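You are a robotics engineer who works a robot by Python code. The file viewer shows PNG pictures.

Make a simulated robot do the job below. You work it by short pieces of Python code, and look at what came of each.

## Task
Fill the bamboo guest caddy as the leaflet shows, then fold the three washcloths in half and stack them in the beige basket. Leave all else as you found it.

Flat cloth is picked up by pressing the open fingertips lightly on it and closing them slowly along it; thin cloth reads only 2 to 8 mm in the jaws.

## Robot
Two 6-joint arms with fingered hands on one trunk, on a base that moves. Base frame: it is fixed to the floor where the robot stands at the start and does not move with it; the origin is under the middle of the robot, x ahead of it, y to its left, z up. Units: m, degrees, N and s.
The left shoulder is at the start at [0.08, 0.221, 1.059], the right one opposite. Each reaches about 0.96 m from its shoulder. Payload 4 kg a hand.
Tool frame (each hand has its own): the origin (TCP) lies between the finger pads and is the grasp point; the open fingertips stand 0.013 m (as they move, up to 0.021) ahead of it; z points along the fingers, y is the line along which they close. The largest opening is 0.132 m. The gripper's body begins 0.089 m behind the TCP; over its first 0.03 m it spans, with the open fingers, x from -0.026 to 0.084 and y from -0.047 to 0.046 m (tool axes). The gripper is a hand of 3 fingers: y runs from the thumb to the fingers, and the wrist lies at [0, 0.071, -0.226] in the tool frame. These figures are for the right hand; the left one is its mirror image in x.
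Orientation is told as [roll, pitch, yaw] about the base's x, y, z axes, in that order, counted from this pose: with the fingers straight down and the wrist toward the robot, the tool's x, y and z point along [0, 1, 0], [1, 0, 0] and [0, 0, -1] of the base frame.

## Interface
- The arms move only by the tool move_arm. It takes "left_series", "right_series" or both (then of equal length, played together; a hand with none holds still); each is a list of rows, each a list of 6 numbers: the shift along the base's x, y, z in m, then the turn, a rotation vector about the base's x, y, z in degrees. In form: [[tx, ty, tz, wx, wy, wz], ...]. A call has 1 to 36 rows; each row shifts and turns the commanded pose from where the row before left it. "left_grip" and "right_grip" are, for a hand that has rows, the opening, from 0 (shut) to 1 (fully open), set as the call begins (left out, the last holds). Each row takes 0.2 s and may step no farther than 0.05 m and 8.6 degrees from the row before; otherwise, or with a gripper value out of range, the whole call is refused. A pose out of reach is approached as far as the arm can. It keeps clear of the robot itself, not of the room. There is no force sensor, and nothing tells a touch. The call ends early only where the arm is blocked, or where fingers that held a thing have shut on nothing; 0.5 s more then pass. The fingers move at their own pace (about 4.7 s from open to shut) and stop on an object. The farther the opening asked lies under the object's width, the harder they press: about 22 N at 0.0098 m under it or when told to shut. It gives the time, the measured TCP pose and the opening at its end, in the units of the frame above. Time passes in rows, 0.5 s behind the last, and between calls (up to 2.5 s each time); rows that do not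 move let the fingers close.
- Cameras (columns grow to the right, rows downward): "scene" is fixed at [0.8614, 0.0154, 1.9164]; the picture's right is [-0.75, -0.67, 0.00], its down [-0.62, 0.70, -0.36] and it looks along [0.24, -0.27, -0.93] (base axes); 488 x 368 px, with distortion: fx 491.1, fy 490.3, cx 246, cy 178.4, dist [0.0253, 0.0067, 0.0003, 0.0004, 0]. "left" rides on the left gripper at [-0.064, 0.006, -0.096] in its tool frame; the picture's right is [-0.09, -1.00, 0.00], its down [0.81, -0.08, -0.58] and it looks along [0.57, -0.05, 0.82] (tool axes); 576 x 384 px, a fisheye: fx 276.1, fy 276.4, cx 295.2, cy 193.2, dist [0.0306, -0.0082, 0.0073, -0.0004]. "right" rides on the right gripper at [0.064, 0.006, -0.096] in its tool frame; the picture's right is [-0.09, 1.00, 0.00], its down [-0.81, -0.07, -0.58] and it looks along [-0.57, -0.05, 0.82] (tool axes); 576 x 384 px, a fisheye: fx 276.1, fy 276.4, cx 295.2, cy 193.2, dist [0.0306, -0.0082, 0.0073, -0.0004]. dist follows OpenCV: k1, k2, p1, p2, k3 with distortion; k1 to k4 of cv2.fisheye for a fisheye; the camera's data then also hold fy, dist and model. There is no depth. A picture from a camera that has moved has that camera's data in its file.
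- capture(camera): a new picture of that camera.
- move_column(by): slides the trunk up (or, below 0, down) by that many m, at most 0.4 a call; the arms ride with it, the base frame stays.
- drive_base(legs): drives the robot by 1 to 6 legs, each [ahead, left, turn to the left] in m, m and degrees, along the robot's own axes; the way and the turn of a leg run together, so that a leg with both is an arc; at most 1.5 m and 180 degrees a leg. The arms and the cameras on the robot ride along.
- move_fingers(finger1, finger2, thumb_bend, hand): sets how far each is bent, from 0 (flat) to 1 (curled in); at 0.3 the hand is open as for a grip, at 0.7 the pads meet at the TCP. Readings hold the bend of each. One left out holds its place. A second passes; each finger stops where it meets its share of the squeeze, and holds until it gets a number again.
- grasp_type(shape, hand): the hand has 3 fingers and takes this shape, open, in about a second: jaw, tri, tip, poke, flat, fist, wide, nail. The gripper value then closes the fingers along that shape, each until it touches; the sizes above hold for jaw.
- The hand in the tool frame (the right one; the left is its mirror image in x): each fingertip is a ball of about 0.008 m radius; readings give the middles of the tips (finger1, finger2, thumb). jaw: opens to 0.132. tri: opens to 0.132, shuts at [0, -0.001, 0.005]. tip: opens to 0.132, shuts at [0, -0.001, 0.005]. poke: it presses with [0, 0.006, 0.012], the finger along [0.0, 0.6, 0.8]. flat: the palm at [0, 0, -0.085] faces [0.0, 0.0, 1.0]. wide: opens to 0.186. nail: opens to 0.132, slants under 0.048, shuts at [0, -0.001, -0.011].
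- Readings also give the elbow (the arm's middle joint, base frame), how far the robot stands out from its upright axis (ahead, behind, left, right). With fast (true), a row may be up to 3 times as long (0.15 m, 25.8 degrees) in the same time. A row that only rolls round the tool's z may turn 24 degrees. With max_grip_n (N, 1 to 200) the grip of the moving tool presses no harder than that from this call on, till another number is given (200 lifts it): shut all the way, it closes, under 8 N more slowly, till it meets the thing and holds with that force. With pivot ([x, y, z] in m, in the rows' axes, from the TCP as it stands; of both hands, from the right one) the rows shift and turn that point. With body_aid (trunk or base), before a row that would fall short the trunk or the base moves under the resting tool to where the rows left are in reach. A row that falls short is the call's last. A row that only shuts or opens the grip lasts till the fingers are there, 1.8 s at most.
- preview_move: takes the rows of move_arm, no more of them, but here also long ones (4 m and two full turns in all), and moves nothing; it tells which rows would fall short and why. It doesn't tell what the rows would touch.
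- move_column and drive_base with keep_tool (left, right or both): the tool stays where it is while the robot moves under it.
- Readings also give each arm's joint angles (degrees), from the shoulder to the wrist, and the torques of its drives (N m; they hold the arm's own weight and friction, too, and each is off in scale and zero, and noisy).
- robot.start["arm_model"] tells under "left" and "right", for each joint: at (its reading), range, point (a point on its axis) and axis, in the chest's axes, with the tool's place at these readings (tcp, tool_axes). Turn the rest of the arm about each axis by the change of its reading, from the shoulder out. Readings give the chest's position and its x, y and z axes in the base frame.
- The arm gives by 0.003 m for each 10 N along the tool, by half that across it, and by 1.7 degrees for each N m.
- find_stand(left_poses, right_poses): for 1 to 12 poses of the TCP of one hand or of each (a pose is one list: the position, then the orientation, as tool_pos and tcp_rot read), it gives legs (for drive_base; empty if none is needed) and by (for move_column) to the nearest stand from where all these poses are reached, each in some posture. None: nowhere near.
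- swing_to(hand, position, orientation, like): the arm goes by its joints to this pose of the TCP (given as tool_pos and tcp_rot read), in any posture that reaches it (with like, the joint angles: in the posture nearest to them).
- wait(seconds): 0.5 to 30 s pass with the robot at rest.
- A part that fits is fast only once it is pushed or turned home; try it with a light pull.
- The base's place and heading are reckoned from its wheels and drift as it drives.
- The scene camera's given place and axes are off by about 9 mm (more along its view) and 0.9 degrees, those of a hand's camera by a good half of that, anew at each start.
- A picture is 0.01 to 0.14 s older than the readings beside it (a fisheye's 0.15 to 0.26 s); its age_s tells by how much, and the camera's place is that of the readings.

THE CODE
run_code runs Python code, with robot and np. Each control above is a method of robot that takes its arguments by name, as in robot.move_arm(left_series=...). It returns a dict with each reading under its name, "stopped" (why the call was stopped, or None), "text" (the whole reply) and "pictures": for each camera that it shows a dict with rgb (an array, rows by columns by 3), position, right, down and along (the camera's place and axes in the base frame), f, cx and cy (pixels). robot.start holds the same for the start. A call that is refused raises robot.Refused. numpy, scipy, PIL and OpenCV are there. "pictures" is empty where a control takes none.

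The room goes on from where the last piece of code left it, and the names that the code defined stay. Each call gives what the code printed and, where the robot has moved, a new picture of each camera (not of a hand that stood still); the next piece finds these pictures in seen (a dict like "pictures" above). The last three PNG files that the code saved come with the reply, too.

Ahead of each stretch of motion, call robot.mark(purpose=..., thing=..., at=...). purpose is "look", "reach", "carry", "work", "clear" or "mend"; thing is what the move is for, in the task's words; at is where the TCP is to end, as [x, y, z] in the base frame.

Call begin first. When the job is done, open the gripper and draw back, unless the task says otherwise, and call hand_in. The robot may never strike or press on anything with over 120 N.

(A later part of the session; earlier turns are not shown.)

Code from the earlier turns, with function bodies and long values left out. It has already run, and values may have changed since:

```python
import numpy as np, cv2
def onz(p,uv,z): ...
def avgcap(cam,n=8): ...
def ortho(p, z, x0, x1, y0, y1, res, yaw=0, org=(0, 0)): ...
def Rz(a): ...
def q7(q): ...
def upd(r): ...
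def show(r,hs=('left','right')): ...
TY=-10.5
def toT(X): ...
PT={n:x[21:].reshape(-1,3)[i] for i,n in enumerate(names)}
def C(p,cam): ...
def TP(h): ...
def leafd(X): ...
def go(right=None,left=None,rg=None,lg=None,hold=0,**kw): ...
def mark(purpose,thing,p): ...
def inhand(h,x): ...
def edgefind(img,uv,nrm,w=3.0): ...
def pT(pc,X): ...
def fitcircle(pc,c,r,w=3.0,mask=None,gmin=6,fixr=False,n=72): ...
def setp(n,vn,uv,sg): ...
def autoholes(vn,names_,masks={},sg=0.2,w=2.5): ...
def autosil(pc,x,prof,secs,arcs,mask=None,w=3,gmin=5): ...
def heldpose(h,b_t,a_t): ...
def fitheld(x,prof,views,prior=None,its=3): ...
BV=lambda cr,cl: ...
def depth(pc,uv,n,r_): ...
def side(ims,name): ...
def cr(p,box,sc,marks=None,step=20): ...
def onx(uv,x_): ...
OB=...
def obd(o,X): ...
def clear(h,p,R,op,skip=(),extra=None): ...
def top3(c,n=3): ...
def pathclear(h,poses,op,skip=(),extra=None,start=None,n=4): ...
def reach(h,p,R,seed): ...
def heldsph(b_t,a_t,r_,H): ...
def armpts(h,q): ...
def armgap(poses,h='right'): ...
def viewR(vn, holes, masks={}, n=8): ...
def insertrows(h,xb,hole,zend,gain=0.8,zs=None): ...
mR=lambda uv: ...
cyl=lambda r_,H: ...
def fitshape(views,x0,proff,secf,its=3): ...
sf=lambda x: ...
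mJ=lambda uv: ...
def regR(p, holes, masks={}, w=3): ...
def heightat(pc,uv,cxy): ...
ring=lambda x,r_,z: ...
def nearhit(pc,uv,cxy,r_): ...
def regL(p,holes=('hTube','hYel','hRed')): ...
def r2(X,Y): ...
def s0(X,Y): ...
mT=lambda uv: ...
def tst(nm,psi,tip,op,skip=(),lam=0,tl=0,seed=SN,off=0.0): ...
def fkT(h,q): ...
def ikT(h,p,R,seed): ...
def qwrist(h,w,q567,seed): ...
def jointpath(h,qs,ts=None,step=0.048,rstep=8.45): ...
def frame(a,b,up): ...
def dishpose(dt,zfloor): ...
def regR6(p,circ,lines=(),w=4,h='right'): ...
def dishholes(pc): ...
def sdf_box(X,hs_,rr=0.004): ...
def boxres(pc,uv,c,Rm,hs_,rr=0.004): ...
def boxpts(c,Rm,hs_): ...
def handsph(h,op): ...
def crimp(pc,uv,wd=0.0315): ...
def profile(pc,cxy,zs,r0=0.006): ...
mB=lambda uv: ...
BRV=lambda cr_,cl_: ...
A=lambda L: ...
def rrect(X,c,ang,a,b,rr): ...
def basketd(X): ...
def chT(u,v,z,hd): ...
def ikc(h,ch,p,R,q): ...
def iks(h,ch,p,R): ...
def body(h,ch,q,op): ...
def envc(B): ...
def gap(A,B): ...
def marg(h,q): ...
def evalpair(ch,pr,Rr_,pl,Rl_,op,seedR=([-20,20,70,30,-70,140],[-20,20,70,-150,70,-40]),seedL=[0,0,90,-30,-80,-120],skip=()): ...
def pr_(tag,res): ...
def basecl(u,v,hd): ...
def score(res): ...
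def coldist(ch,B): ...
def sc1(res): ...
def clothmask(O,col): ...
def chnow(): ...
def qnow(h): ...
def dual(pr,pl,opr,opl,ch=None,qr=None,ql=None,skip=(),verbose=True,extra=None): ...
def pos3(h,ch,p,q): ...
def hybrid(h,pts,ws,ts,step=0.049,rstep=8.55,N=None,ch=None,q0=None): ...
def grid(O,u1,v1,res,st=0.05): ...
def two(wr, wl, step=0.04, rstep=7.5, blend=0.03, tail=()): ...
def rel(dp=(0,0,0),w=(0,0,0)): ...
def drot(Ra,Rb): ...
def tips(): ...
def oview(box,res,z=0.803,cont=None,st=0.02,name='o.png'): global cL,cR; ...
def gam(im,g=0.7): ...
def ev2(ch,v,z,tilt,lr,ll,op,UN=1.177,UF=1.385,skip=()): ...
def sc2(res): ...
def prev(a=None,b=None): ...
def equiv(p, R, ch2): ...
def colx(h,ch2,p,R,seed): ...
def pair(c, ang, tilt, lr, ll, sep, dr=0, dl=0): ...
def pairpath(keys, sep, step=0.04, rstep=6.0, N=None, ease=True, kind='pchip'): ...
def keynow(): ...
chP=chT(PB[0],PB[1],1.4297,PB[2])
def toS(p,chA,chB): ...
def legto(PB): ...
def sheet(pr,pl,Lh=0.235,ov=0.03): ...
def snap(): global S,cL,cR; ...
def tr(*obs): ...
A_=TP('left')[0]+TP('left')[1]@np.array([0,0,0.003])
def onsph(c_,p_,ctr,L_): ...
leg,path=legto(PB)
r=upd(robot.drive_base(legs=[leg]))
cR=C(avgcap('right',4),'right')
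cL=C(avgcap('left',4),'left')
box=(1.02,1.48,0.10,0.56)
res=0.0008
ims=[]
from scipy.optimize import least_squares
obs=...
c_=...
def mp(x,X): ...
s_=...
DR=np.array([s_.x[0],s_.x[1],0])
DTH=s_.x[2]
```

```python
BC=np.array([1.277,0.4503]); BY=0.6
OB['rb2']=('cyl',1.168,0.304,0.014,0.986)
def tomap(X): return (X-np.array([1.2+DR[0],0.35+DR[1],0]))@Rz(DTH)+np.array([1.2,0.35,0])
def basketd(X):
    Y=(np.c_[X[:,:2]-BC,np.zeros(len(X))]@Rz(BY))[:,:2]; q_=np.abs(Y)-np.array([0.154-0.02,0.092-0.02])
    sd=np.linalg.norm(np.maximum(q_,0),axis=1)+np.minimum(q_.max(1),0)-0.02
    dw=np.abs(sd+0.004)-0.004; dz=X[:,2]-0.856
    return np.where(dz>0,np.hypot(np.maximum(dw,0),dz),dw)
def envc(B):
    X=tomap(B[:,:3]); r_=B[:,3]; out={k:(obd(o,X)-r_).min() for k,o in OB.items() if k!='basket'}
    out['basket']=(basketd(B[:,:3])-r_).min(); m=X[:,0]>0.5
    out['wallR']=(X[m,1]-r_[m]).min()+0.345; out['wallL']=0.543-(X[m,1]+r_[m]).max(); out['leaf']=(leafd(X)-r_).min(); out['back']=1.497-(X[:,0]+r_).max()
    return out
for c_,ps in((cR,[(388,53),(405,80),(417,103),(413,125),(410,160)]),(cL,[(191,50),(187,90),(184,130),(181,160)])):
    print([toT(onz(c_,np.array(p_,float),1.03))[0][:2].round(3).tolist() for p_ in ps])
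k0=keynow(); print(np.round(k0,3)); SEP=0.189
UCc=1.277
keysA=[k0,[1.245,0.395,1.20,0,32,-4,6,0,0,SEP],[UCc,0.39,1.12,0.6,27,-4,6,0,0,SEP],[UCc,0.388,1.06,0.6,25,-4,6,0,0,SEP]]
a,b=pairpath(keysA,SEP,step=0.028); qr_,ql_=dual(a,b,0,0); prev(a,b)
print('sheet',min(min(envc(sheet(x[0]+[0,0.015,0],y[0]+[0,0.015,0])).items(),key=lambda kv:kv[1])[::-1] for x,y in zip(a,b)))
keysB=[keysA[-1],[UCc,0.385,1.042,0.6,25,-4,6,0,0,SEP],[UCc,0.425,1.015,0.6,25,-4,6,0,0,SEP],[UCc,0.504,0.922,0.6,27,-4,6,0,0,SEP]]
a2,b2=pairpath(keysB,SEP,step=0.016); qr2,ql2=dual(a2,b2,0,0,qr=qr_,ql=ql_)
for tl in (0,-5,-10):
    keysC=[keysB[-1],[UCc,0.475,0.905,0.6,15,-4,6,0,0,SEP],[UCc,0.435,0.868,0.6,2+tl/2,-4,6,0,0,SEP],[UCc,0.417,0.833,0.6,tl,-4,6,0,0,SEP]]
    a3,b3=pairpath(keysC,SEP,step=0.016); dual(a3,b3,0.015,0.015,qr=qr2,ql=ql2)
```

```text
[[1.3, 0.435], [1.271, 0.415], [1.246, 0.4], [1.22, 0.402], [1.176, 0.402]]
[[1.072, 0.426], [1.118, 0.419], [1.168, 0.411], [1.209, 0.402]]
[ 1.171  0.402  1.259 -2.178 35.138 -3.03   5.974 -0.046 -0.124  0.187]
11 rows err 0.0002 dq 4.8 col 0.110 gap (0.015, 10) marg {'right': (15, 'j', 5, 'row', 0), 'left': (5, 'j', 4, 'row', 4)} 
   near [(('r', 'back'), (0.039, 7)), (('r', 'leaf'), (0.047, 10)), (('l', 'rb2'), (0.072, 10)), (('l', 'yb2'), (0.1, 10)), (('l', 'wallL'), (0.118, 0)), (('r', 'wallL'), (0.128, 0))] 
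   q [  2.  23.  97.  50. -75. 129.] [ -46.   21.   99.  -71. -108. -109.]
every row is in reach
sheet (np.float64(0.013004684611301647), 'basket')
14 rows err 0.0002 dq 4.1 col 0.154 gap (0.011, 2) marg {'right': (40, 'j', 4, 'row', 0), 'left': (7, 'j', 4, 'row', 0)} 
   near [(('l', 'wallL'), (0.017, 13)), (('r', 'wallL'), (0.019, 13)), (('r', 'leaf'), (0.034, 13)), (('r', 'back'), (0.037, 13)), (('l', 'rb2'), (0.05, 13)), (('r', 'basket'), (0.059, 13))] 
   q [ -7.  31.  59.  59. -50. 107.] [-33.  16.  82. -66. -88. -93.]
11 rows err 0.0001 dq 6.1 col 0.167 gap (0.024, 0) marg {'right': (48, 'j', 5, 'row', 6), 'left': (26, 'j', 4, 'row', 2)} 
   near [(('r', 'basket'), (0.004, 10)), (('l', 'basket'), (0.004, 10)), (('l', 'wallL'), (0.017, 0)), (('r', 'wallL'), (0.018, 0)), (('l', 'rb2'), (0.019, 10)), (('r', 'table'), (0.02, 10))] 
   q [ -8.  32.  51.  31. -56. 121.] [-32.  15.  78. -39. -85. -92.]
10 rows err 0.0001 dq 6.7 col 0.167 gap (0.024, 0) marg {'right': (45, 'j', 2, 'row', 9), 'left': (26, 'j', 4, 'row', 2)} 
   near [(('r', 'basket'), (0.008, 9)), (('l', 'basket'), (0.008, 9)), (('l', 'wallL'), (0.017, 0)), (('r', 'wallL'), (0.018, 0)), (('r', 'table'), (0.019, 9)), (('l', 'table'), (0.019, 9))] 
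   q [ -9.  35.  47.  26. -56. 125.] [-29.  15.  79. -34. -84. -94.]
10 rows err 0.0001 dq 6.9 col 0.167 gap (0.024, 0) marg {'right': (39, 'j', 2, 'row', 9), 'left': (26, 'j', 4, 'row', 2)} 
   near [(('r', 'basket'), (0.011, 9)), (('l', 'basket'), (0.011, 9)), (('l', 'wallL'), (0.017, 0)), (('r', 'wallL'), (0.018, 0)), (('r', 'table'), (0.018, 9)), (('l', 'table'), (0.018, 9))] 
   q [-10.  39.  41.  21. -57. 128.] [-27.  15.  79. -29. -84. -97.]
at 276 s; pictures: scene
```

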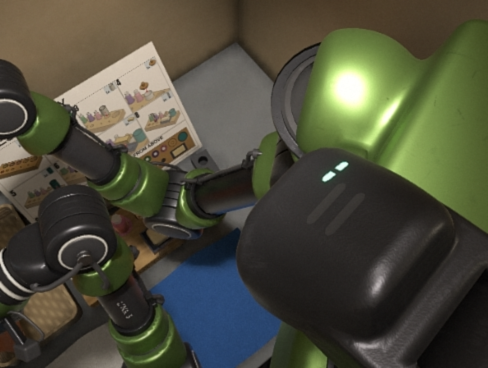

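```python
SEP=0.191; LR,LL=-2,14
keysA=[k0,[1.245,0.396,1.20,0,32,-3,11,0,0,0.189],[UCc,0.39,1.12,0.6,27,LR,LL,0,0,SEP],[UCc,0.384,1.06,0.6,24,LR,LL,0,0,SEP]]
a,b=pairpath(keysA,SEP,step=0.028); qr_,ql_=dual(a,b,0,0)
keysB=[keysA[-1],[UCc,0.384,1.04,0.6,24,LR,LL,0,0,SEP],[UCc,0.425,1.015,0.6,25,LR,LL,0,0,SEP],[UCc,0.504,0.922,0.6,27,LR,LL-2,0,0,SEP]]
a2,b2=pairpath(keysB,SEP,step=0.018); qr2,ql2=dual(a2,b2,0,0,qr=qr_,ql=ql_)
keysC=[keysB[-1],[UCc,0.475,0.905,0.6,15,LR,10,0,0,SEP],[UCc,0.435,0.868,0.6,0,LR,8,0,0,SEP],[UCc,0.417,0.833,0.6,-6,LR,6,0,0,SEP]]
a3,b3=pairpath(keysC,SEP,step=0.016); dual(a3,b3,0.015,0.015,qr=qr2,ql=ql2)
prev(a+a2+a3,b+b2+b3)
mark('carry','orange washcloth',a[-1][0])
r=go(right=a,left=b); tips()
```

```text
11 rows err 0.0002 dq 5.8 col 0.110 gap (0.034, 10) marg {'right': (15, 'j', 5, 'row', 0), 'left': (7, 'j', 4, 'row', 5)} 
   near [(('r', 'back'), (0.035, 7)), (('r', 'leaf'), (0.045, 10)), (('l', 'rb2'), (0.069, 10)), (('l', 'yb2'), (0.096, 10)), (('l', 'wallL'), (0.118, 0)), (('r', 'wallL'), (0.127, 0))] 
   q [  3.  24.  96.  50. -77. 130.] [ -46.   18.  104.  -70. -106. -103.]
13 rows err 0.0002 dq 4.6 col 0.152 gap (0.029, 2) marg {'right': (38, 'j', 4, 'row', 0), 'left': (10, 'j', 4, 'row', 0)} 
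   near [(('l', 'wallL'), (0.017, 12)), (('r', 'wallL'), (0.019, 12)), (('r', 'leaf'), (0.028, 12)), (('r', 'back'), (0.033, 9)), (('l', 'rb2'), (0.047, 12)), (('l', 'basket'), (0.058, 12))] 
   q [ -6.  32.  58.  60. -51. 108.] [-33.  13.  86. -66. -85. -88.]
11 rows err 0.0002 dq 6.1 col 0.168 gap (0.041, 1) marg {'right': (41, 'j', 2, 'row', 10), 'left': (28, 'j', 4, 'row', 5)} 
   near [(('l', 'basket'), (0.008, 10)), (('r', 'basket'), (0.009, 10)), (('l', 'wallL'), (0.017, 0)), (('r', 'wallL'), (0.018, 0)), (('r', 'table'), (0.019, 10)), (('l', 'table'), (0.019, 10))] 
   q [ -9.  38.  43.  27. -57. 124.] [-29.  15.  79. -33. -84. -95.]
every row is in reach
t 279.0 stopped None
  right [1.3725 0.3855 1.0593] err mm [ 0.   0.5 -0.7] deg 0.23 open 0.0 q [3.0, 23.3, 0.0, 96.6, 49.8, -77.2, 130.2]
  left [1.1814 0.3834 1.0598] err mm [-0.1  0.4 -0.2] deg 0.17 open 0.0 q [-46.6, 17.2, 0.0, 104.9, -70.1, -105.8, -102.8]
right [1.3725 0.3855 1.0593] [[1.3848, 0.3834, 1.0524], [1.3603, 0.3846, 1.0533], [1.3718, 0.3955, 1.0601]] [0.71, 0.72, 0.7]
left [1.1814 0.3834 1.0598] [[1.1718, 0.3777, 1.0488], [1.1957, 0.3782, 1.0541], [1.1819, 0.3905, 1.0588]] [0.7, 0.7, 0.7]
at 279 s; pictures: scene, right, left
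```

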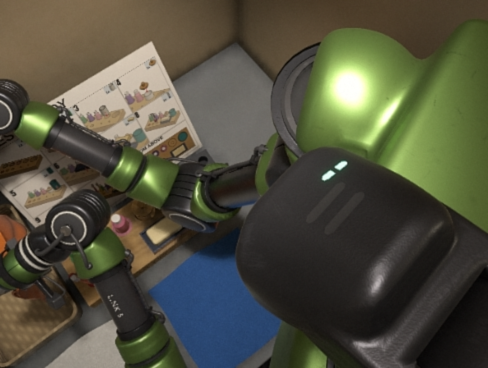

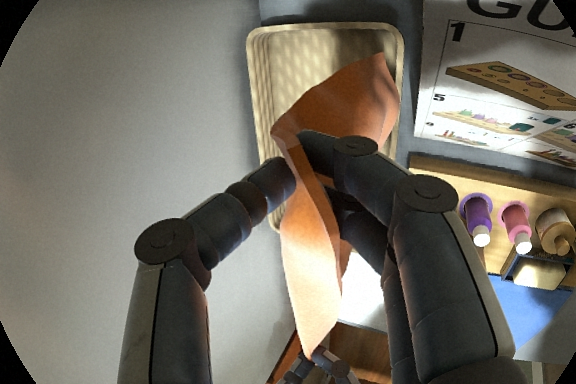

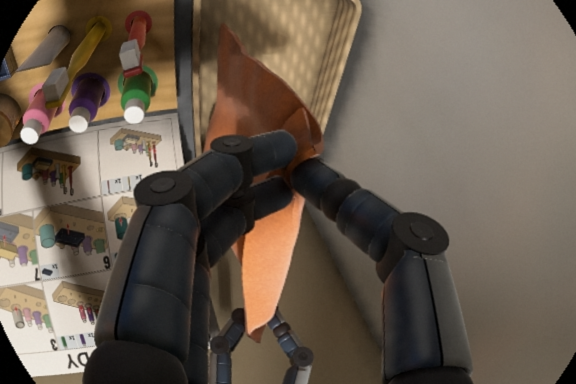

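```python
snap(); snap(); snap()
side([gam(cr(cR,(240,10,440,190),4),0.7),gam(cr(cL,(170,0,370,180),4),0.7)],'c.png')
```

```text
at 282 s; pictures: c.png
```

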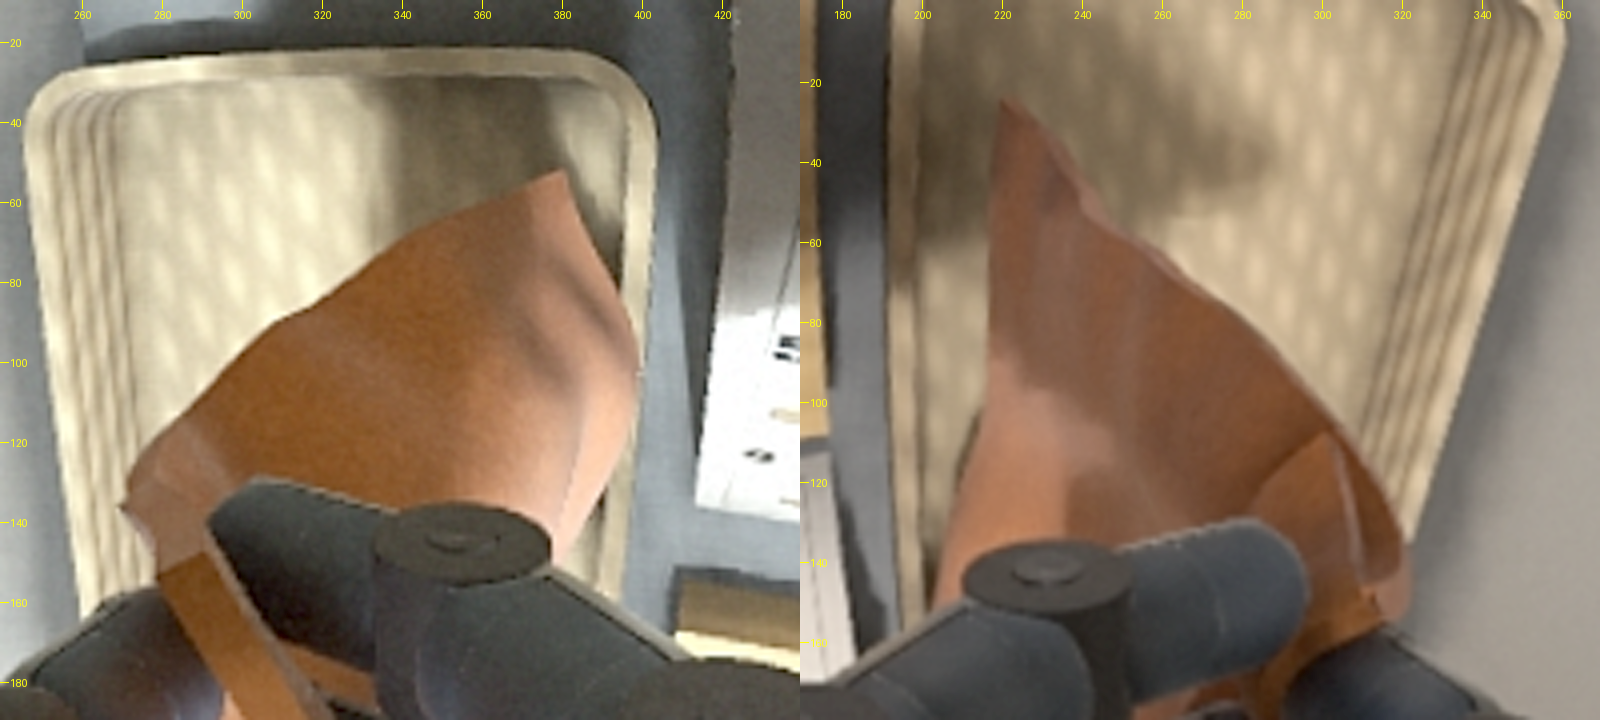

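```python
print([toT(onz(cR,np.array(p_,float),z_))[0].round(3).tolist() for p_,z_ in [((380,52),0.83),((380,52),0.84),((399,98),0.856),((388,135),0.85),((340,21),0.8545),((403,45),0.8545),((246,50),0.8545)]])
print([toT(onz(cL,np.array(p_,float),z_))[0].round(3).tolist() for p_,z_ in [((220,24),0.83),((216,90),0.83),((206,135),0.835),((192,50),0.8545)]])
```

```text
[[1.403, 0.387, 0.83], [1.404, 0.386, 0.84], [1.359, 0.361, 0.856], [1.313, 0.37, 0.85], [1.436, 0.425, 0.854], [1.414, 0.361, 0.854], [1.408, 0.542, 0.854]]
[[1.18, 0.39, 0.83], [1.261, 0.39, 0.83], [1.323, 0.377, 0.835], [1.2, 0.359, 0.854]]
at 282 s; pictures: none, as the robot has not moved
```

```python
k0=keynow()
keysB=[k0,[UCc,0.388,1.042,0.6,24,LR,LL,0,0,SEP],[UCc,0.43,1.026,0.6,25,LR,LL,0,0,SEP],[UCc,0.47,0.978,0.6,26,LR,LL-1,0,0,SEP],[UCc,0.503,0.924,0.6,27,LR,LL-2,0,0,SEP]]
a2,b2=pairpath(keysB,SEP,step=0.015); dual(a2,b2,0,0)
mark('work','orange washcloth',a2[-1][0])
r=go(right=a2,left=b2); tips()
snap(); side([gam(cr(cR,(230,0,500,200),3),0.7),gam(cr(cL,(100,0,370,200),3),0.7)],'c.png')
```

```text
15 rows err 0.0002 dq 3.8 col 0.152 gap (0.031, 2) marg {'right': (38, 'j', 4, 'row', 0), 'left': (10, 'j', 4, 'row', 0)} 
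   near [(('l', 'wallL'), (0.018, 14)), (('r', 'wallL'), (0.02, 14)), (('r', 'leaf'), (0.029, 14)), (('r', 'back'), (0.033, 11)), (('l', 'rb2'), (0.049, 14)), (('l', 'basket'), (0.06, 14))] 
   q [ -6.  31.  59.  60. -51. 108.] [-33.  13.  87. -66. -86. -89.]
t 285.7 stopped None
  right [1.3716 0.5044 0.9242] err mm [-0.8  0.4  0.2] deg 0.40 open 0.0 q [-6.4, 30.9, 0.0, 60.2, 58.5, -51.2, 109.6]
  left [1.1806 0.5028 0.9241] err mm [-0.9  0.8  0.1] deg 0.43 open 0.0 q [-32.7, 12.3, 0.0, 87.4, -66.2, -86.2, -89.1]
right [1.3716 0.5044 0.9242] [[1.3839, 0.5026, 0.9171], [1.3594, 0.5039, 0.9182], [1.3709, 0.5144, 0.9255]] [0.71, 0.72, 0.7]
left [1.1806 0.5028 0.9241] [[1.1708, 0.4974, 0.9133], [1.1947, 0.4981, 0.9177], [1.181, 0.5099, 0.9234]] [0.7, 0.7, 0.7]
at 286 s; pictures: scene, right, left, c.png
```

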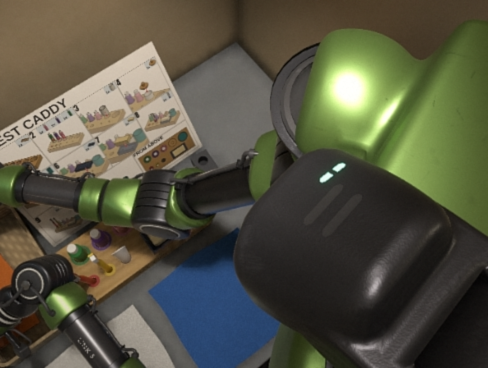

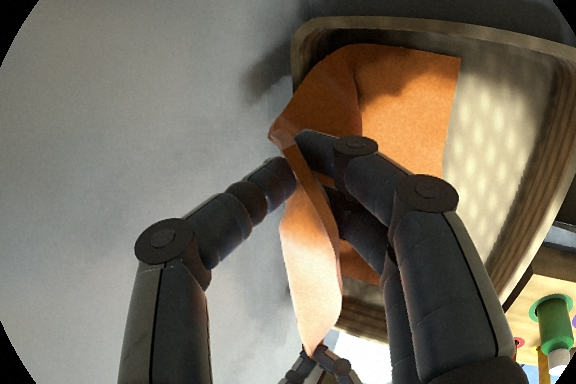

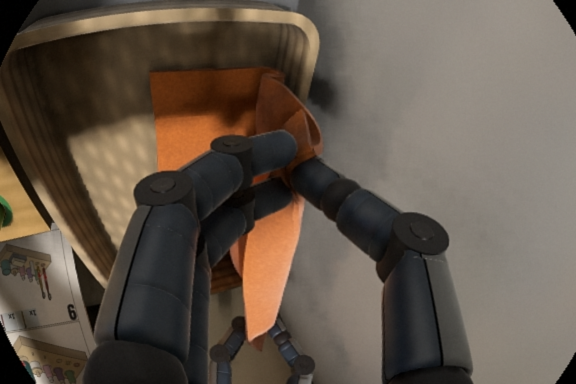

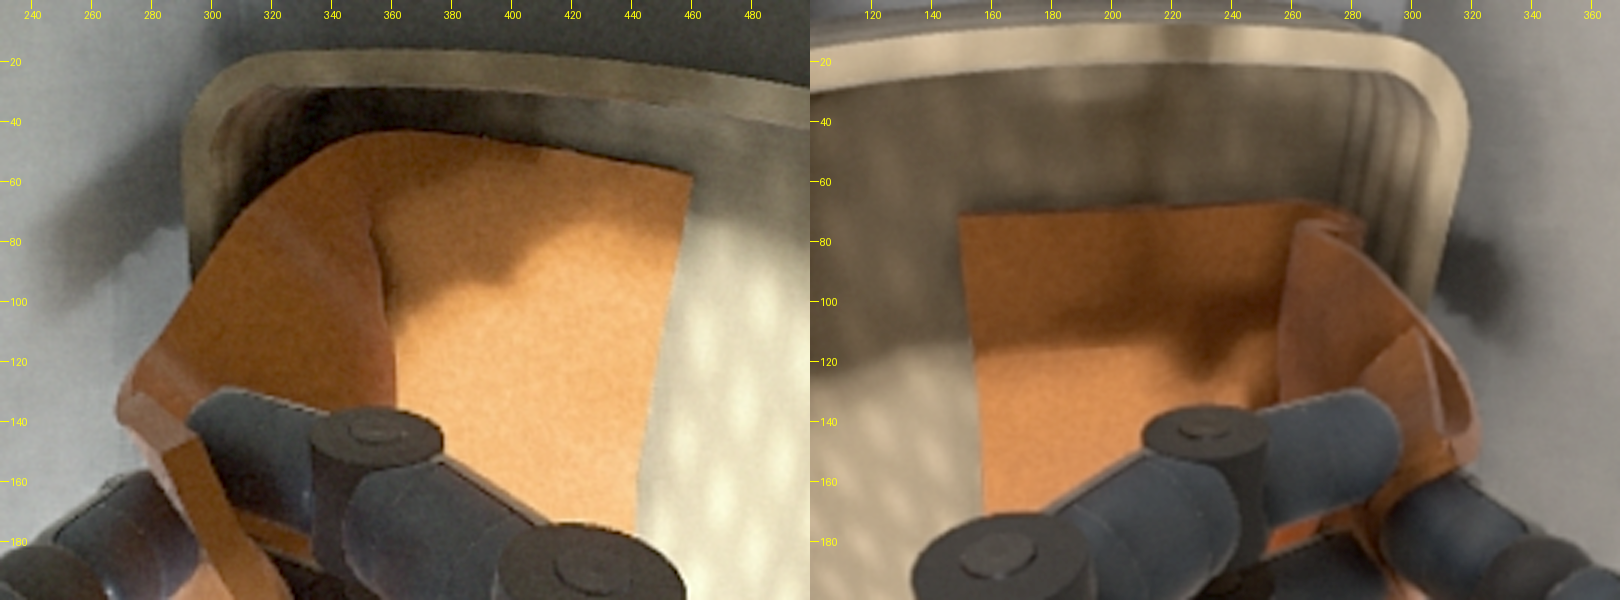

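```python
def PZ(c_,ps,z): return [toT(onz(c_,np.array(p_,float),z))[0][:2].round(3).tolist() for p_ in ps]
print('R',PZ(cR,[(460,58),(452,105),(441,165),(370,43),(360,130)],0.812))
print('L',PZ(cL,[(149,71),(154,120),(158,165),(265,67),(283,76)],0.812))
print('floor edge L',PZ(cL,[(280,60),(280,35)],0.808))
```

```text
R [[1.414, 0.44], [1.381, 0.441], [1.334, 0.441], [1.418, 0.502], [1.351, 0.507]]
L [[1.174, 0.446], [1.212, 0.446], [1.254, 0.444], [1.176, 0.528], [1.183, 0.544]]
floor edge L [[1.171, 0.541], [1.152, 0.538]]
at 286 s; pictures: none, as the robot has not moved
```

```python
k0=keynow(); U1=1.264
keysU=[k0,[1.275,0.462,0.985,0.6,26,LR,LL,0,0,SEP],[1.272,0.43,1.032,0.6,25,-3,LL,0,0,SEP],[1.267,0.40,1.04,0.6,23,-4,LL,0,0,SEP],[U1,0.376,1.036,0.6,21,-4,LL,0,0,SEP]]
a,b=pairpath(keysU,SEP,step=0.018); qr_,ql_=dual(a,b,0,0)
keysB=[keysU[-1],[U1,0.383,1.022,0.6,22,-4,LL,0,0,SEP],[U1,0.42,0.985,0.6,24,-3,LL,0,0,SEP],[U1,0.465,0.945,0.6,26,LR,LL-1,0,0,SEP],[U1+0.002,0.503,0.912,0.6,27,LR,LL-2,0,0,SEP]]
a2,b2=pairpath(keysB,SEP,step=0.015); dual(a2,b2,0,0,qr=qr_,ql=ql_); prev(a+a2,b+b2)
```

```text
13 rows err 0.0002 dq 4.4 col 0.153 gap (0.034, 12) marg {'right': (38, 'j', 4, 'row', 12), 'left': (9, 'j', 4, 'row', 12)} 
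   near [(('l', 'wallL'), (0.02, 0)), (('r', 'wallL'), (0.022, 0)), (('r', 'leaf'), (0.033, 0)), (('r', 'back'), (0.034, 0)), (('l', 'rb2'), (0.045, 12)), (('l', 'basket'), (0.065, 0))] 
   q [  2.  20.  98.  46. -77. 129.] [ -47.   14.  106.  -66. -106. -100.]
14 rows err 0.0002 dq 4.2 col 0.153 gap (0.03, 2) marg {'right': (39, 'j', 4, 'row', 0), 'left': (10, 'j', 4, 'row', 0)} 
   near [(('r', 'leaf'), (0.015, 5)), (('l', 'wallL'), (0.018, 13)), (('r', 'wallL'), (0.02, 13)), (('l', 'rb2'), (0.032, 4)), (('r', 'back'), (0.044, 12)), (('l', 'basket'), (0.047, 13))] 
   q [ -7.  30.  59.  60. -50. 107.] [-33.  11.  87. -66. -85. -87.]
every row is in reach
at 289 s; pictures: scene
```

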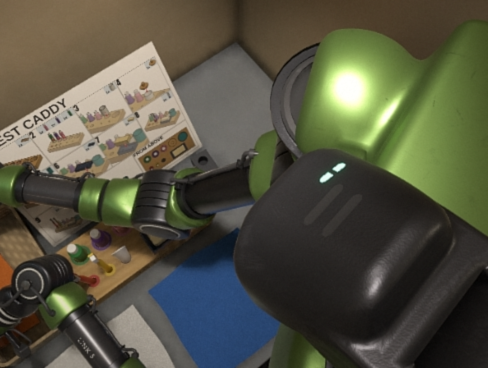

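```python
keysU[-1][4]=19; keysU[-2][4]=22
a,b=pairpath(keysU,SEP,step=0.018); qr_,ql_=dual(a,b,0,0)
keysB=[keysU[-1],[U1,0.385,1.021,0.6,18,-4,LL,0,0,SEP],[U1,0.422,0.985,0.6,18,-3,LL,0,0,SEP],[U1,0.466,0.945,0.6,22,LR,LL-1,0,0,SEP],[U1+0.002,0.503,0.912,0.6,27,LR,LL-2,0,0,SEP]]
a2,b2=pairpath(keysB,SEP,step=0.015); dual(a2,b2,0,0,qr=qr_,ql=ql_)
mark('mend','orange washcloth',a[-1][0])
r=go(right=a,left=b); tips()
snap(); snap(); side([gam(cr(cR,(240,10,440,190),4),0.7),gam(cr(cL,(170,0,370,180),4),0.7)],'c.png')
```

```text
13 rows err 0.0002 dq 4.4 col 0.153 gap (0.036, 8) marg {'right': (37, 'j', 4, 'row', 12), 'left': (9, 'j', 4, 'row', 12)} 
   near [(('l', 'wallL'), (0.02, 0)), (('r', 'wallL'), (0.022, 0)), (('r', 'leaf'), (0.033, 0)), (('r', 'back'), (0.034, 0)), (('l', 'rb2'), (0.046, 12)), (('l', 'basket'), (0.065, 0))] 
   q [  1.  21.  98.  44. -78. 130.] [ -46.   14.  107.  -64. -106. -101.]
14 rows err 0.0002 dq 4.1 col 0.153 gap (0.037, 2) marg {'right': (38, 'j', 4, 'row', 0), 'left': (9, 'j', 4, 'row', 0)} 
   near [(('l', 'wallL'), (0.018, 13)), (('r', 'wallL'), (0.02, 13)), (('r', 'leaf'), (0.026, 4)), (('l', 'rb2'), (0.037, 2)), (('r', 'back'), (0.044, 12)), (('l', 'basket'), (0.047, 13))] 
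   q [ -7.  30.  59.  60. -50. 107.] [-33.  11.  87. -66. -85. -87.]
t 291.7 stopped None
  right [1.3598 0.3771 1.0361] err mm [0.4 0.1 0.1] deg 0.40 open 0.0 q [1.1, 21.0, 0.0, 98.2, 44.5, -77.9, 130.1]
  left [1.1689 0.375  1.0358] err mm [ 0.4  0.  -0.2] deg 0.52 open 0.0 q [-46.2, 14.4, 0.0, 106.8, -65.0, -106.2, -101.0]
right [1.3598 0.3771 1.0361] [[1.3723, 0.3744, 1.0298], [1.3478, 0.3758, 1.0298], [1.3591, 0.3872, 1.0361]] [0.71, 0.72, 0.7]
left [1.1689 0.375  1.0358] [[1.1592, 0.3687, 1.0253], [1.1831, 0.3691, 1.0305], [1.1696, 0.382, 1.0342]] [0.7, 0.7, 0.7]
at 292 s; pictures: scene, right, left, c.png
```

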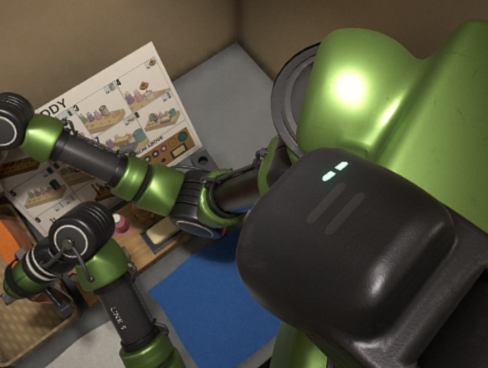

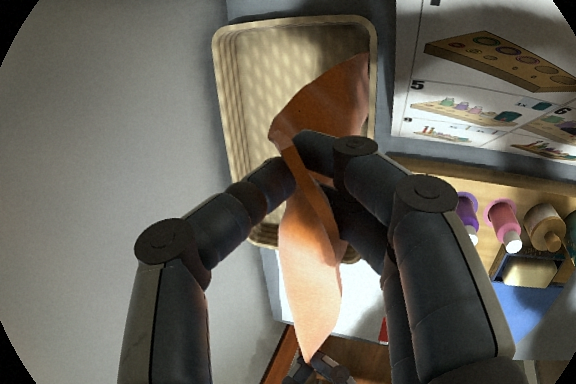

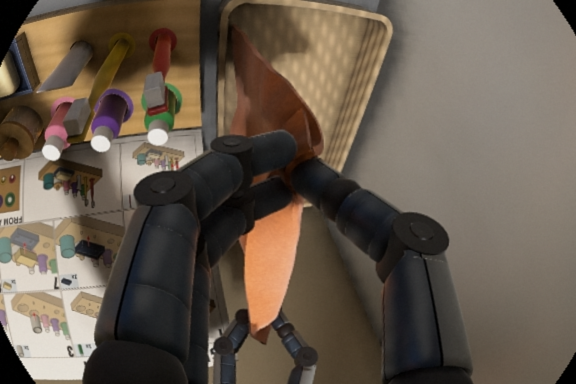

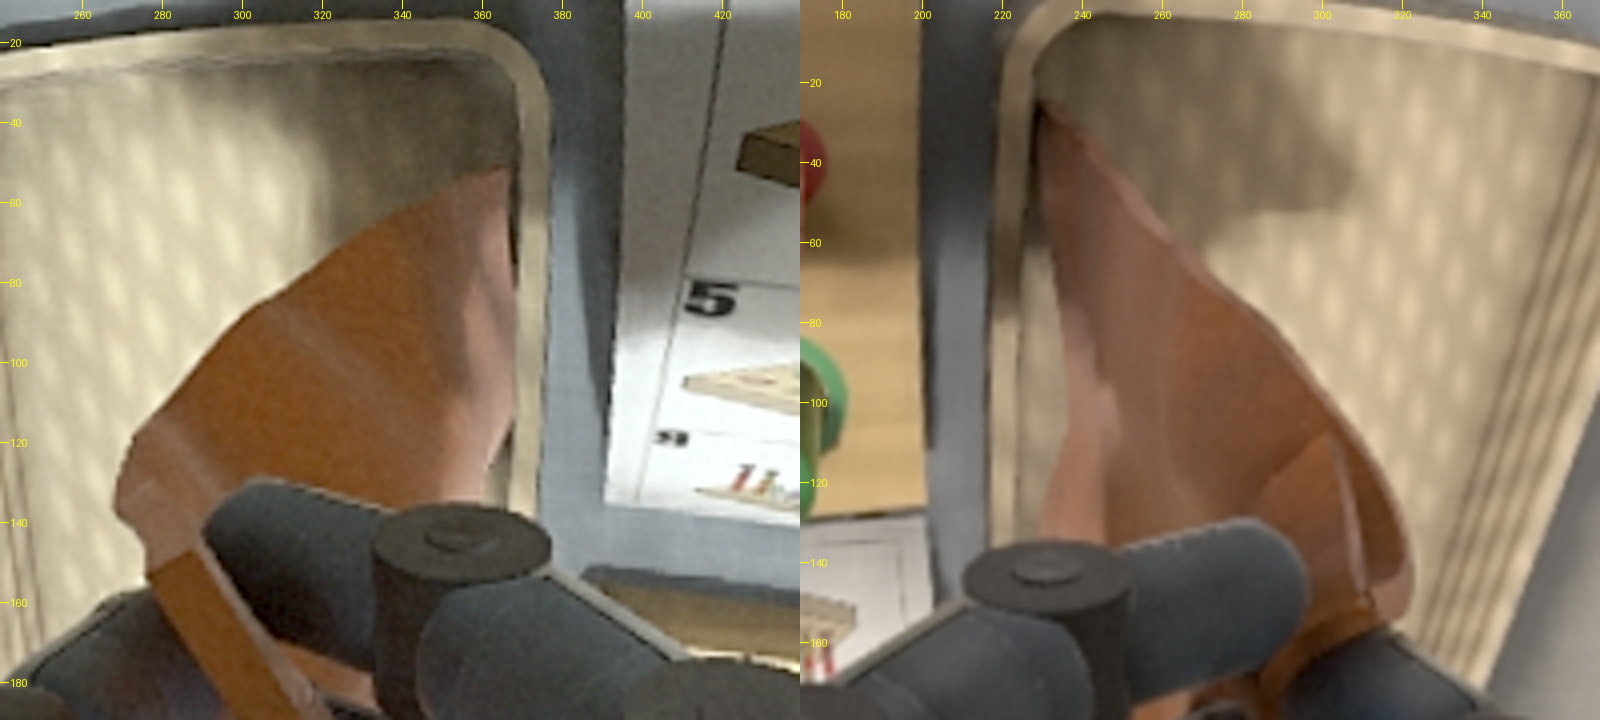

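```python
k0=keynow()
keysB=[k0,[U1,0.392,1.022,0.6,18,-4,LL,0,0,SEP],[U1,0.428,0.985,0.6,18,-3,LL,0,0,SEP],[U1,0.469,0.945,0.6,22,LR,LL-1,0,0,SEP],[U1+0.002,0.503,0.914,0.6,27,LR,LL-2,0,0,SEP]]
a2,b2=pairpath(keysB,SEP,step=0.016); dual(a2,b2,0,0)
mark('work','orange washcloth',a2[-1][0])
r=go(right=a2,left=b2); tips()
snap(); side([gam(cr(cR,(250,0,530,220),2.8),0.7),gam(cr(cL,(70,0,350,220),2.8),0.7)],'c.png')
```

```text
14 rows err 0.0002 dq 4.0 col 0.154 gap (0.036, 0) marg {'right': (38, 'j', 4, 'row', 0), 'left': (10, 'j', 4, 'row', 0)} 
   near [(('l', 'wallL'), (0.018, 13)), (('r', 'wallL'), (0.02, 13)), (('r', 'leaf'), (0.03, 5)), (('l', 'rb2'), (0.041, 13)), (('r', 'back'), (0.044, 12)), (('l', 'basket'), (0.048, 13))] 
   q [ -7.  30.  59.  60. -50. 108.] [-33.  11.  87. -66. -85. -88.]
t 295.6 stopped None
  right [1.3618 0.5038 0.9139] err mm [ 0.3 -0.2 -0.1] deg 0.44 open 0.0 q [-7.0, 29.4, 0.0, 60.8, 59.0, -50.0, 109.1]
  left [1.1701 0.5024 0.9141] err mm [-0.4  0.4  0.1] deg 0.29 open 0.0 q [-32.7, 10.3, 0.0, 88.2, -66.5, -85.2, -88.0]
right [1.3618 0.5038 0.9139] [[1.3738, 0.503, 0.9066], [1.3495, 0.5033, 0.9079], [1.3611, 0.5138, 0.9152]] [0.71, 0.72, 0.7]
left [1.1701 0.5024 0.9141] [[1.1603, 0.4971, 0.9032], [1.1842, 0.4976, 0.9077], [1.1706, 0.5095, 0.9134]] [0.7, 0.7, 0.7]
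at 296 s; pictures: scene, right, left, c.png
```

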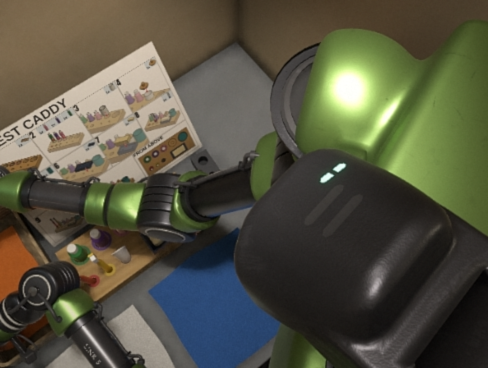

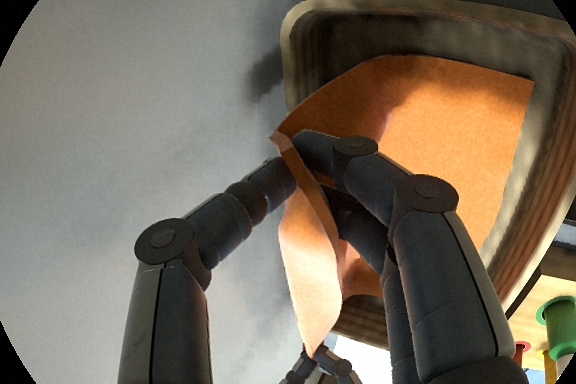

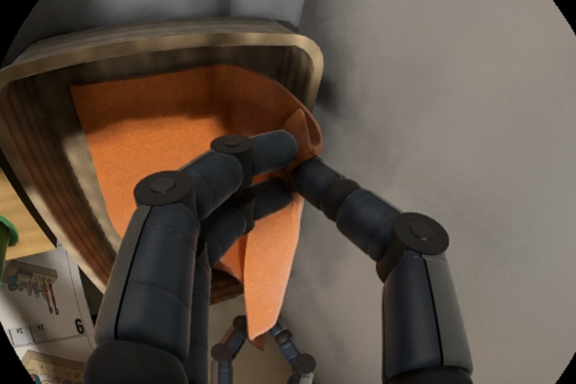

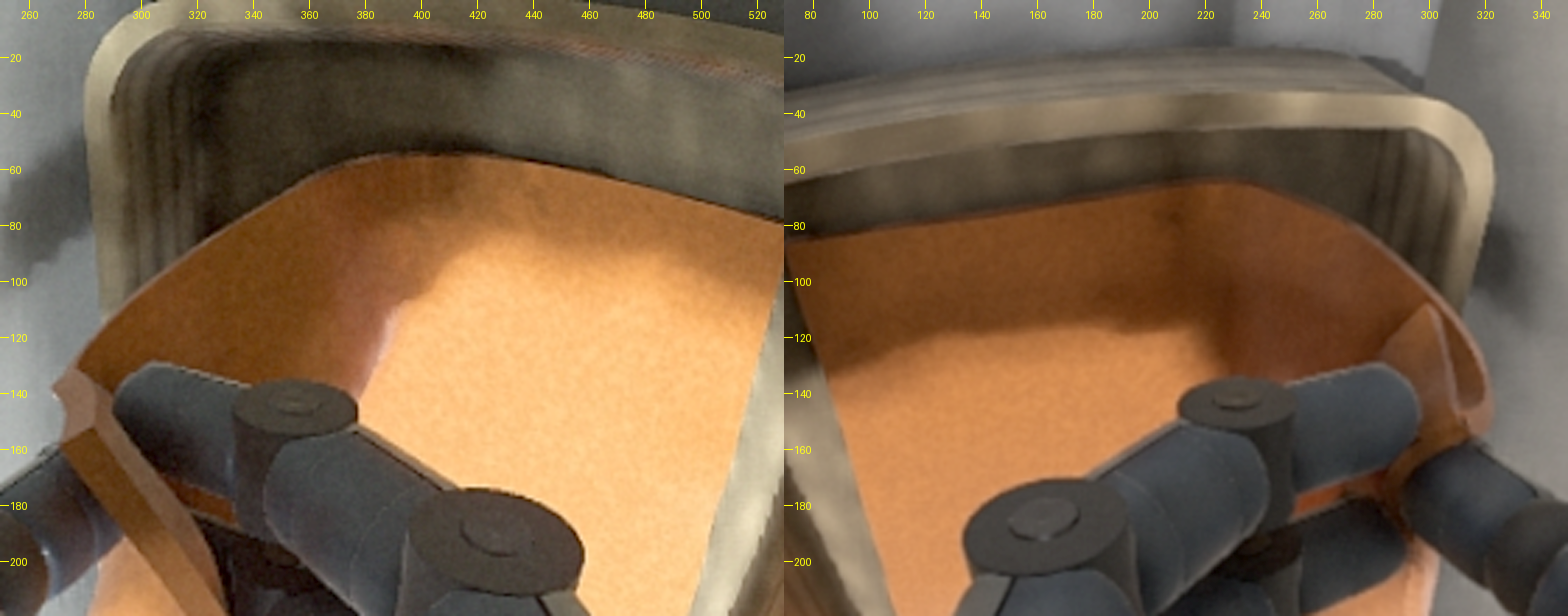

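```python
print('R',PZ(cR,[(533,81),(520,140),(500,210),(485,247),(400,54),(388,115)],0.812))
print('L',PZ(cL,[(70,86),(85,135),(107,205),(122,240),(228,64)],0.812))
box=(1.12,1.45,0.34,0.56); res=0.0005
oview(box,res,z=0.812,st=0.02)
```

```text
R [[1.4, 0.391], [1.36, 0.391], [1.303, 0.388], [1.264, 0.386], [1.402, 0.479], [1.36, 0.485]]
L [[1.16, 0.395], [1.197, 0.396], [1.267, 0.393], [1.319, 0.391], [1.159, 0.498]]
at 299 s; pictures: o.png
```

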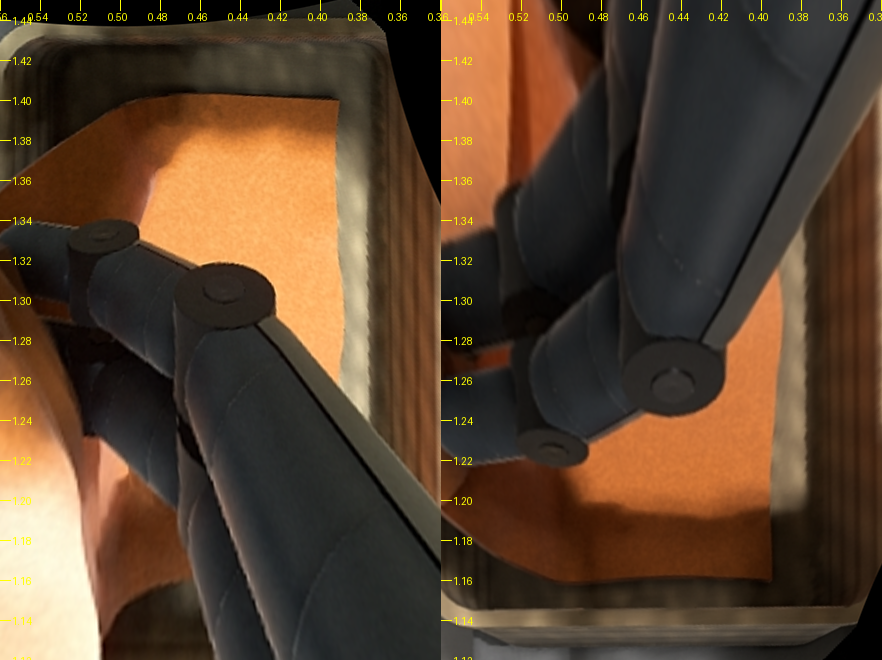

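```python
k0=keynow()
keysC=[k0,[1.269,0.496,0.899,0.6,23,LR,11,0,0,SEP],[1.275,0.456,0.879,0.6,8,LR,8,0,0,0.192],[1.279,0.417,0.858,0.6,-4,LR,6,0,0,0.193],[1.279,0.415,0.845,0.6,-5,LR,5,0,0,0.194],[1.279,0.424,0.8325,0.6,-4,LR,5,0,0,0.194]]
a3,b3=pairpath(keysC,SEP,step=0.013,rstep=4.5); dual(a3,b3,0.0,0.0); prev(a3,b3)
mark('work','orange washcloth',a3[-1][0])
r=go(right=a3,left=b3); tips()
snap(); side([gam(cr(cR,(60,0,460,300),2),0.7),gam(cr(cL,(120,0,520,300),2),0.7)],'c.png')
```

```text
13 rows err 0.0002 dq 5.2 col 0.169 gap (0.037, 9) marg {'right': (40, 'j', 2, 'row', 12), 'left': (27, 'j', 4, 'row', 8)} 
   near [(('r', 'basket'), (0.013, 10)), (('l', 'basket'), (0.013, 10)), (('r', 'leaf'), (0.017, 12)), (('l', 'wallL'), (0.018, 0)), (('r', 'table'), (0.019, 12)), (('l', 'table'), (0.019, 12))] 
   q [ -8.  38.  42.  29. -56. 123.] [-29.  15.  78. -35. -85. -95.]
every row is in reach
t 304.8 stopped None
  right [1.3755 0.4256 0.8327] err mm [-0.5  0.6  0.2] deg 0.14 open 0.0 q [-8.5, 37.4, 0.0, 43.6, 28.6, -56.3, 123.0]
  left [1.1827 0.4225 0.8341] err mm [ 0.7 -0.5  1.6] deg 0.33 open 0.0 q [-29.2, 15.2, 0.0, 79.0, -35.0, -85.0, -95.3]
right [1.3755 0.4256 0.8327] [[1.3879, 0.4207, 0.8269], [1.3632, 0.4222, 0.8277], [1.3749, 0.4348, 0.8287]] [0.71, 0.72, 0.7]
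left [1.1827 0.4225 0.8341] [[1.1712, 0.4136, 0.8284], [1.1956, 0.4137, 0.8298], [1.1822, 0.4286, 0.8306]] [0.7, 0.7, 0.7]
at 305 s; pictures: scene, right, left, c.png
```

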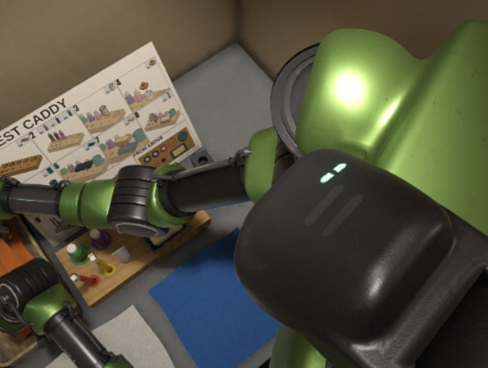

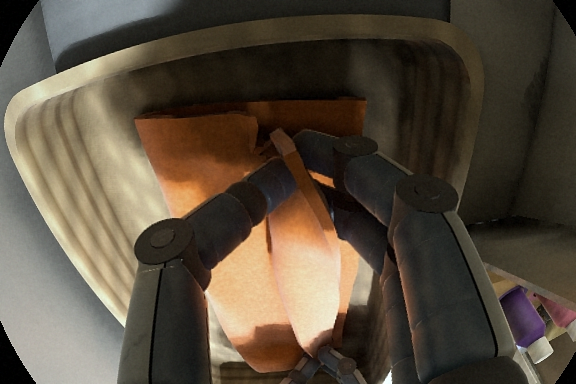

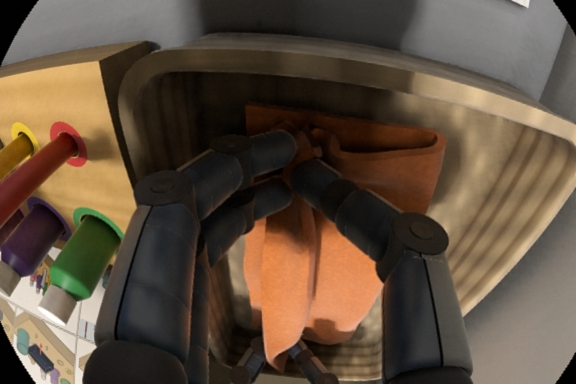

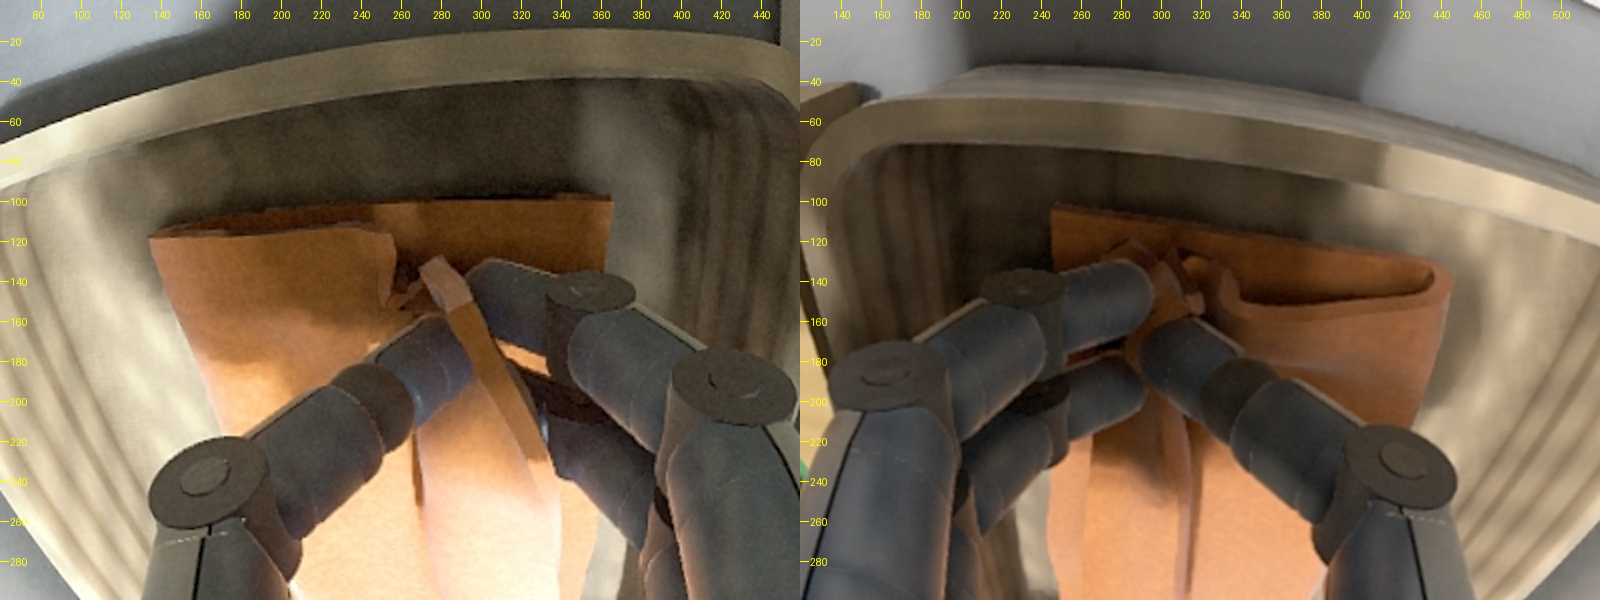

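```python
print('R crease',PZ(cR,[(135,118),(160,180)],0.817),'edge',PZ(cR,[(365,99),(361,135)],0.812))
print('L crease',PZ(cL,[(444,138),(430,205)],0.818),'edge',PZ(cL,[(245,104),(245,130),(243,265)],0.812))
cR=C(avgcap('right',5),'right'); cL=C(avgcap('left',5),'left')
side([gam(cr(cR,(210,90,380,260),4.6),0.55),gam(cr(cL,(220,90,390,260),4.6),0.55)],'c.png')
```

```text
R crease [[1.407, 0.495], [1.374, 0.493]] edge [[1.401, 0.392], [1.384, 0.393]]
L crease [[1.16, 0.487], [1.2, 0.496]] edge [[1.16, 0.395], [1.173, 0.395], [1.283, 0.39]]
at 305 s; pictures: c.png
```

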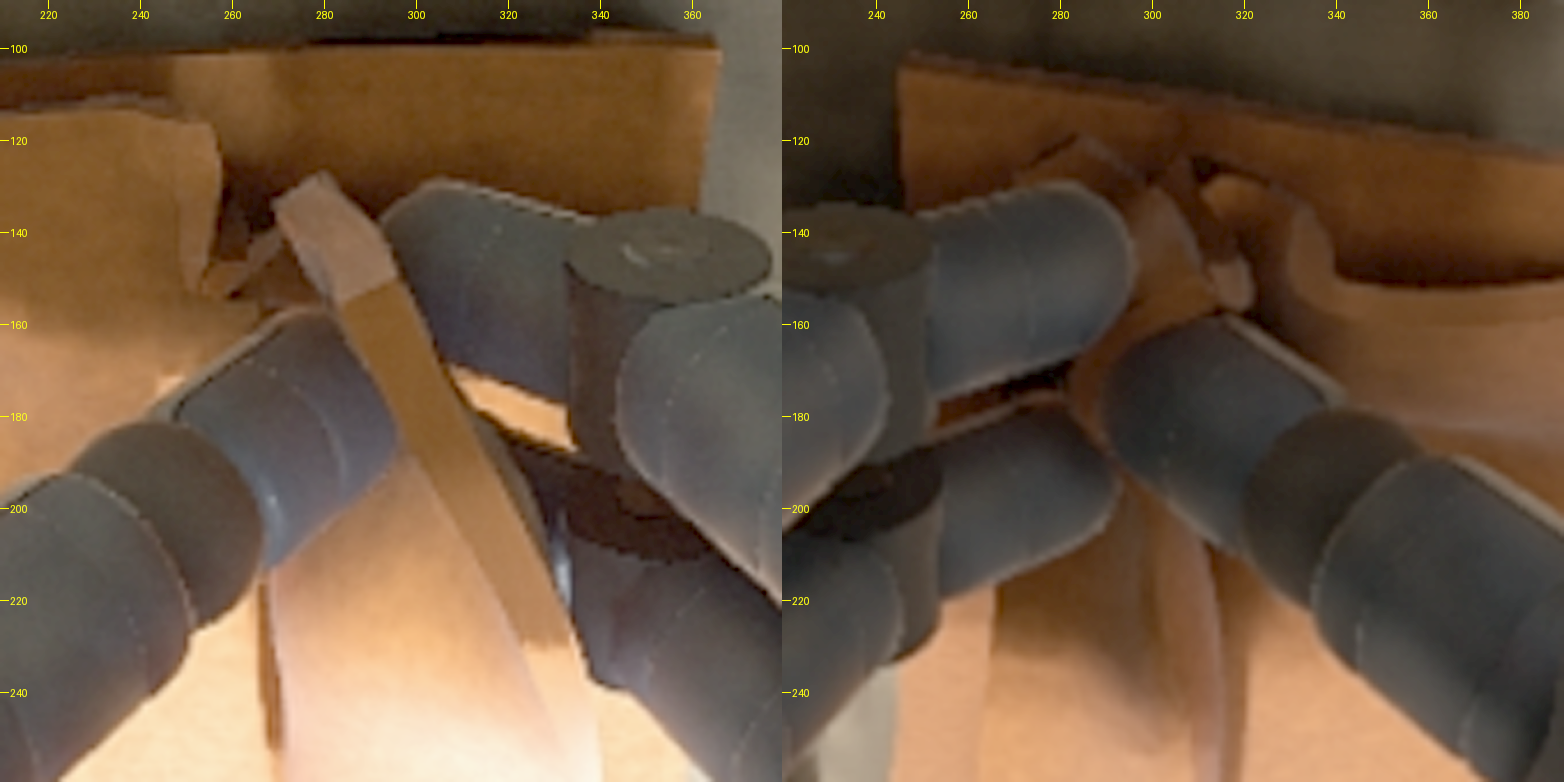

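```python
k0=keynow()
keysU=[k0,[1.279,0.428,0.86,0.6,0,LR,6,0,0,0.193],[1.277,0.455,0.903,0.6,11,LR,9,0,0,0.192],[1.275,0.495,0.915,0.6,24,LR,10,0,0,0.192],[1.275,0.507,0.903,0.6,28,LR,10,0,0,0.192],[1.275,0.507,0.886,0.6,28,LR,10,0,0,0.192]]
a,b=pairpath(keysU,SEP,step=0.016,rstep=5); dual(a,b,0,0); prev(a,b)
mark('mend','orange washcloth',a[-1][0])
r=go(right=a,left=b); tips()
snap(); side([gam(cr(cR,(250,0,550,220),2.7),0.6),gam(cr(cL,(50,0,350,220),2.7),0.6)],'c.png')
```

```text
12 rows err 0.0002 dq 7.1 col 0.167 gap (0.036, 2) marg {'right': (42, 'j', 2, 'row', 0), 'left': (26, 'j', 4, 'row', 4)} 
   near [(('r', 'leaf'), (0.009, 11)), (('l', 'rb2'), (0.01, 11)), (('l', 'wallL'), (0.015, 9)), (('r', 'wallL'), (0.017, 11)), (('l', 'basket'), (0.018, 0)), (('r', 'basket'), (0.019, 0))] 
   q [ -6.  33.  49.  67. -47.  98.] [-33.  13.  79. -68. -84. -84.]
every row is in reach
t 307.6 stopped None
  right [1.3706 0.5076 0.8858] err mm [-0.4 -0.4 -0.2] deg 0.14 open 0.0 q [-6.4, 32.2, 0.0, 50.9, 66.5, -47.3, 98.8]
  left [1.1787 0.5059 0.8844] err mm [-0.4 -0.1 -1.6] deg 0.47 open 0.0 q [-32.9, 13.0, 0.0, 79.4, -68.1, -84.2, -83.6]
right [1.3706 0.5076 0.8858] [[1.3828, 0.5071, 0.8797], [1.3583, 0.5071, 0.8797], [1.3698, 0.5175, 0.8873]] [0.71, 0.72, 0.7]
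left [1.1787 0.5059 0.8844] [[1.1685, 0.5007, 0.8737], [1.1918, 0.501, 0.8788], [1.1786, 0.5121, 0.8832]] [0.7, 0.7, 0.7]
at 308 s; pictures: scene, right, left, c.png
```

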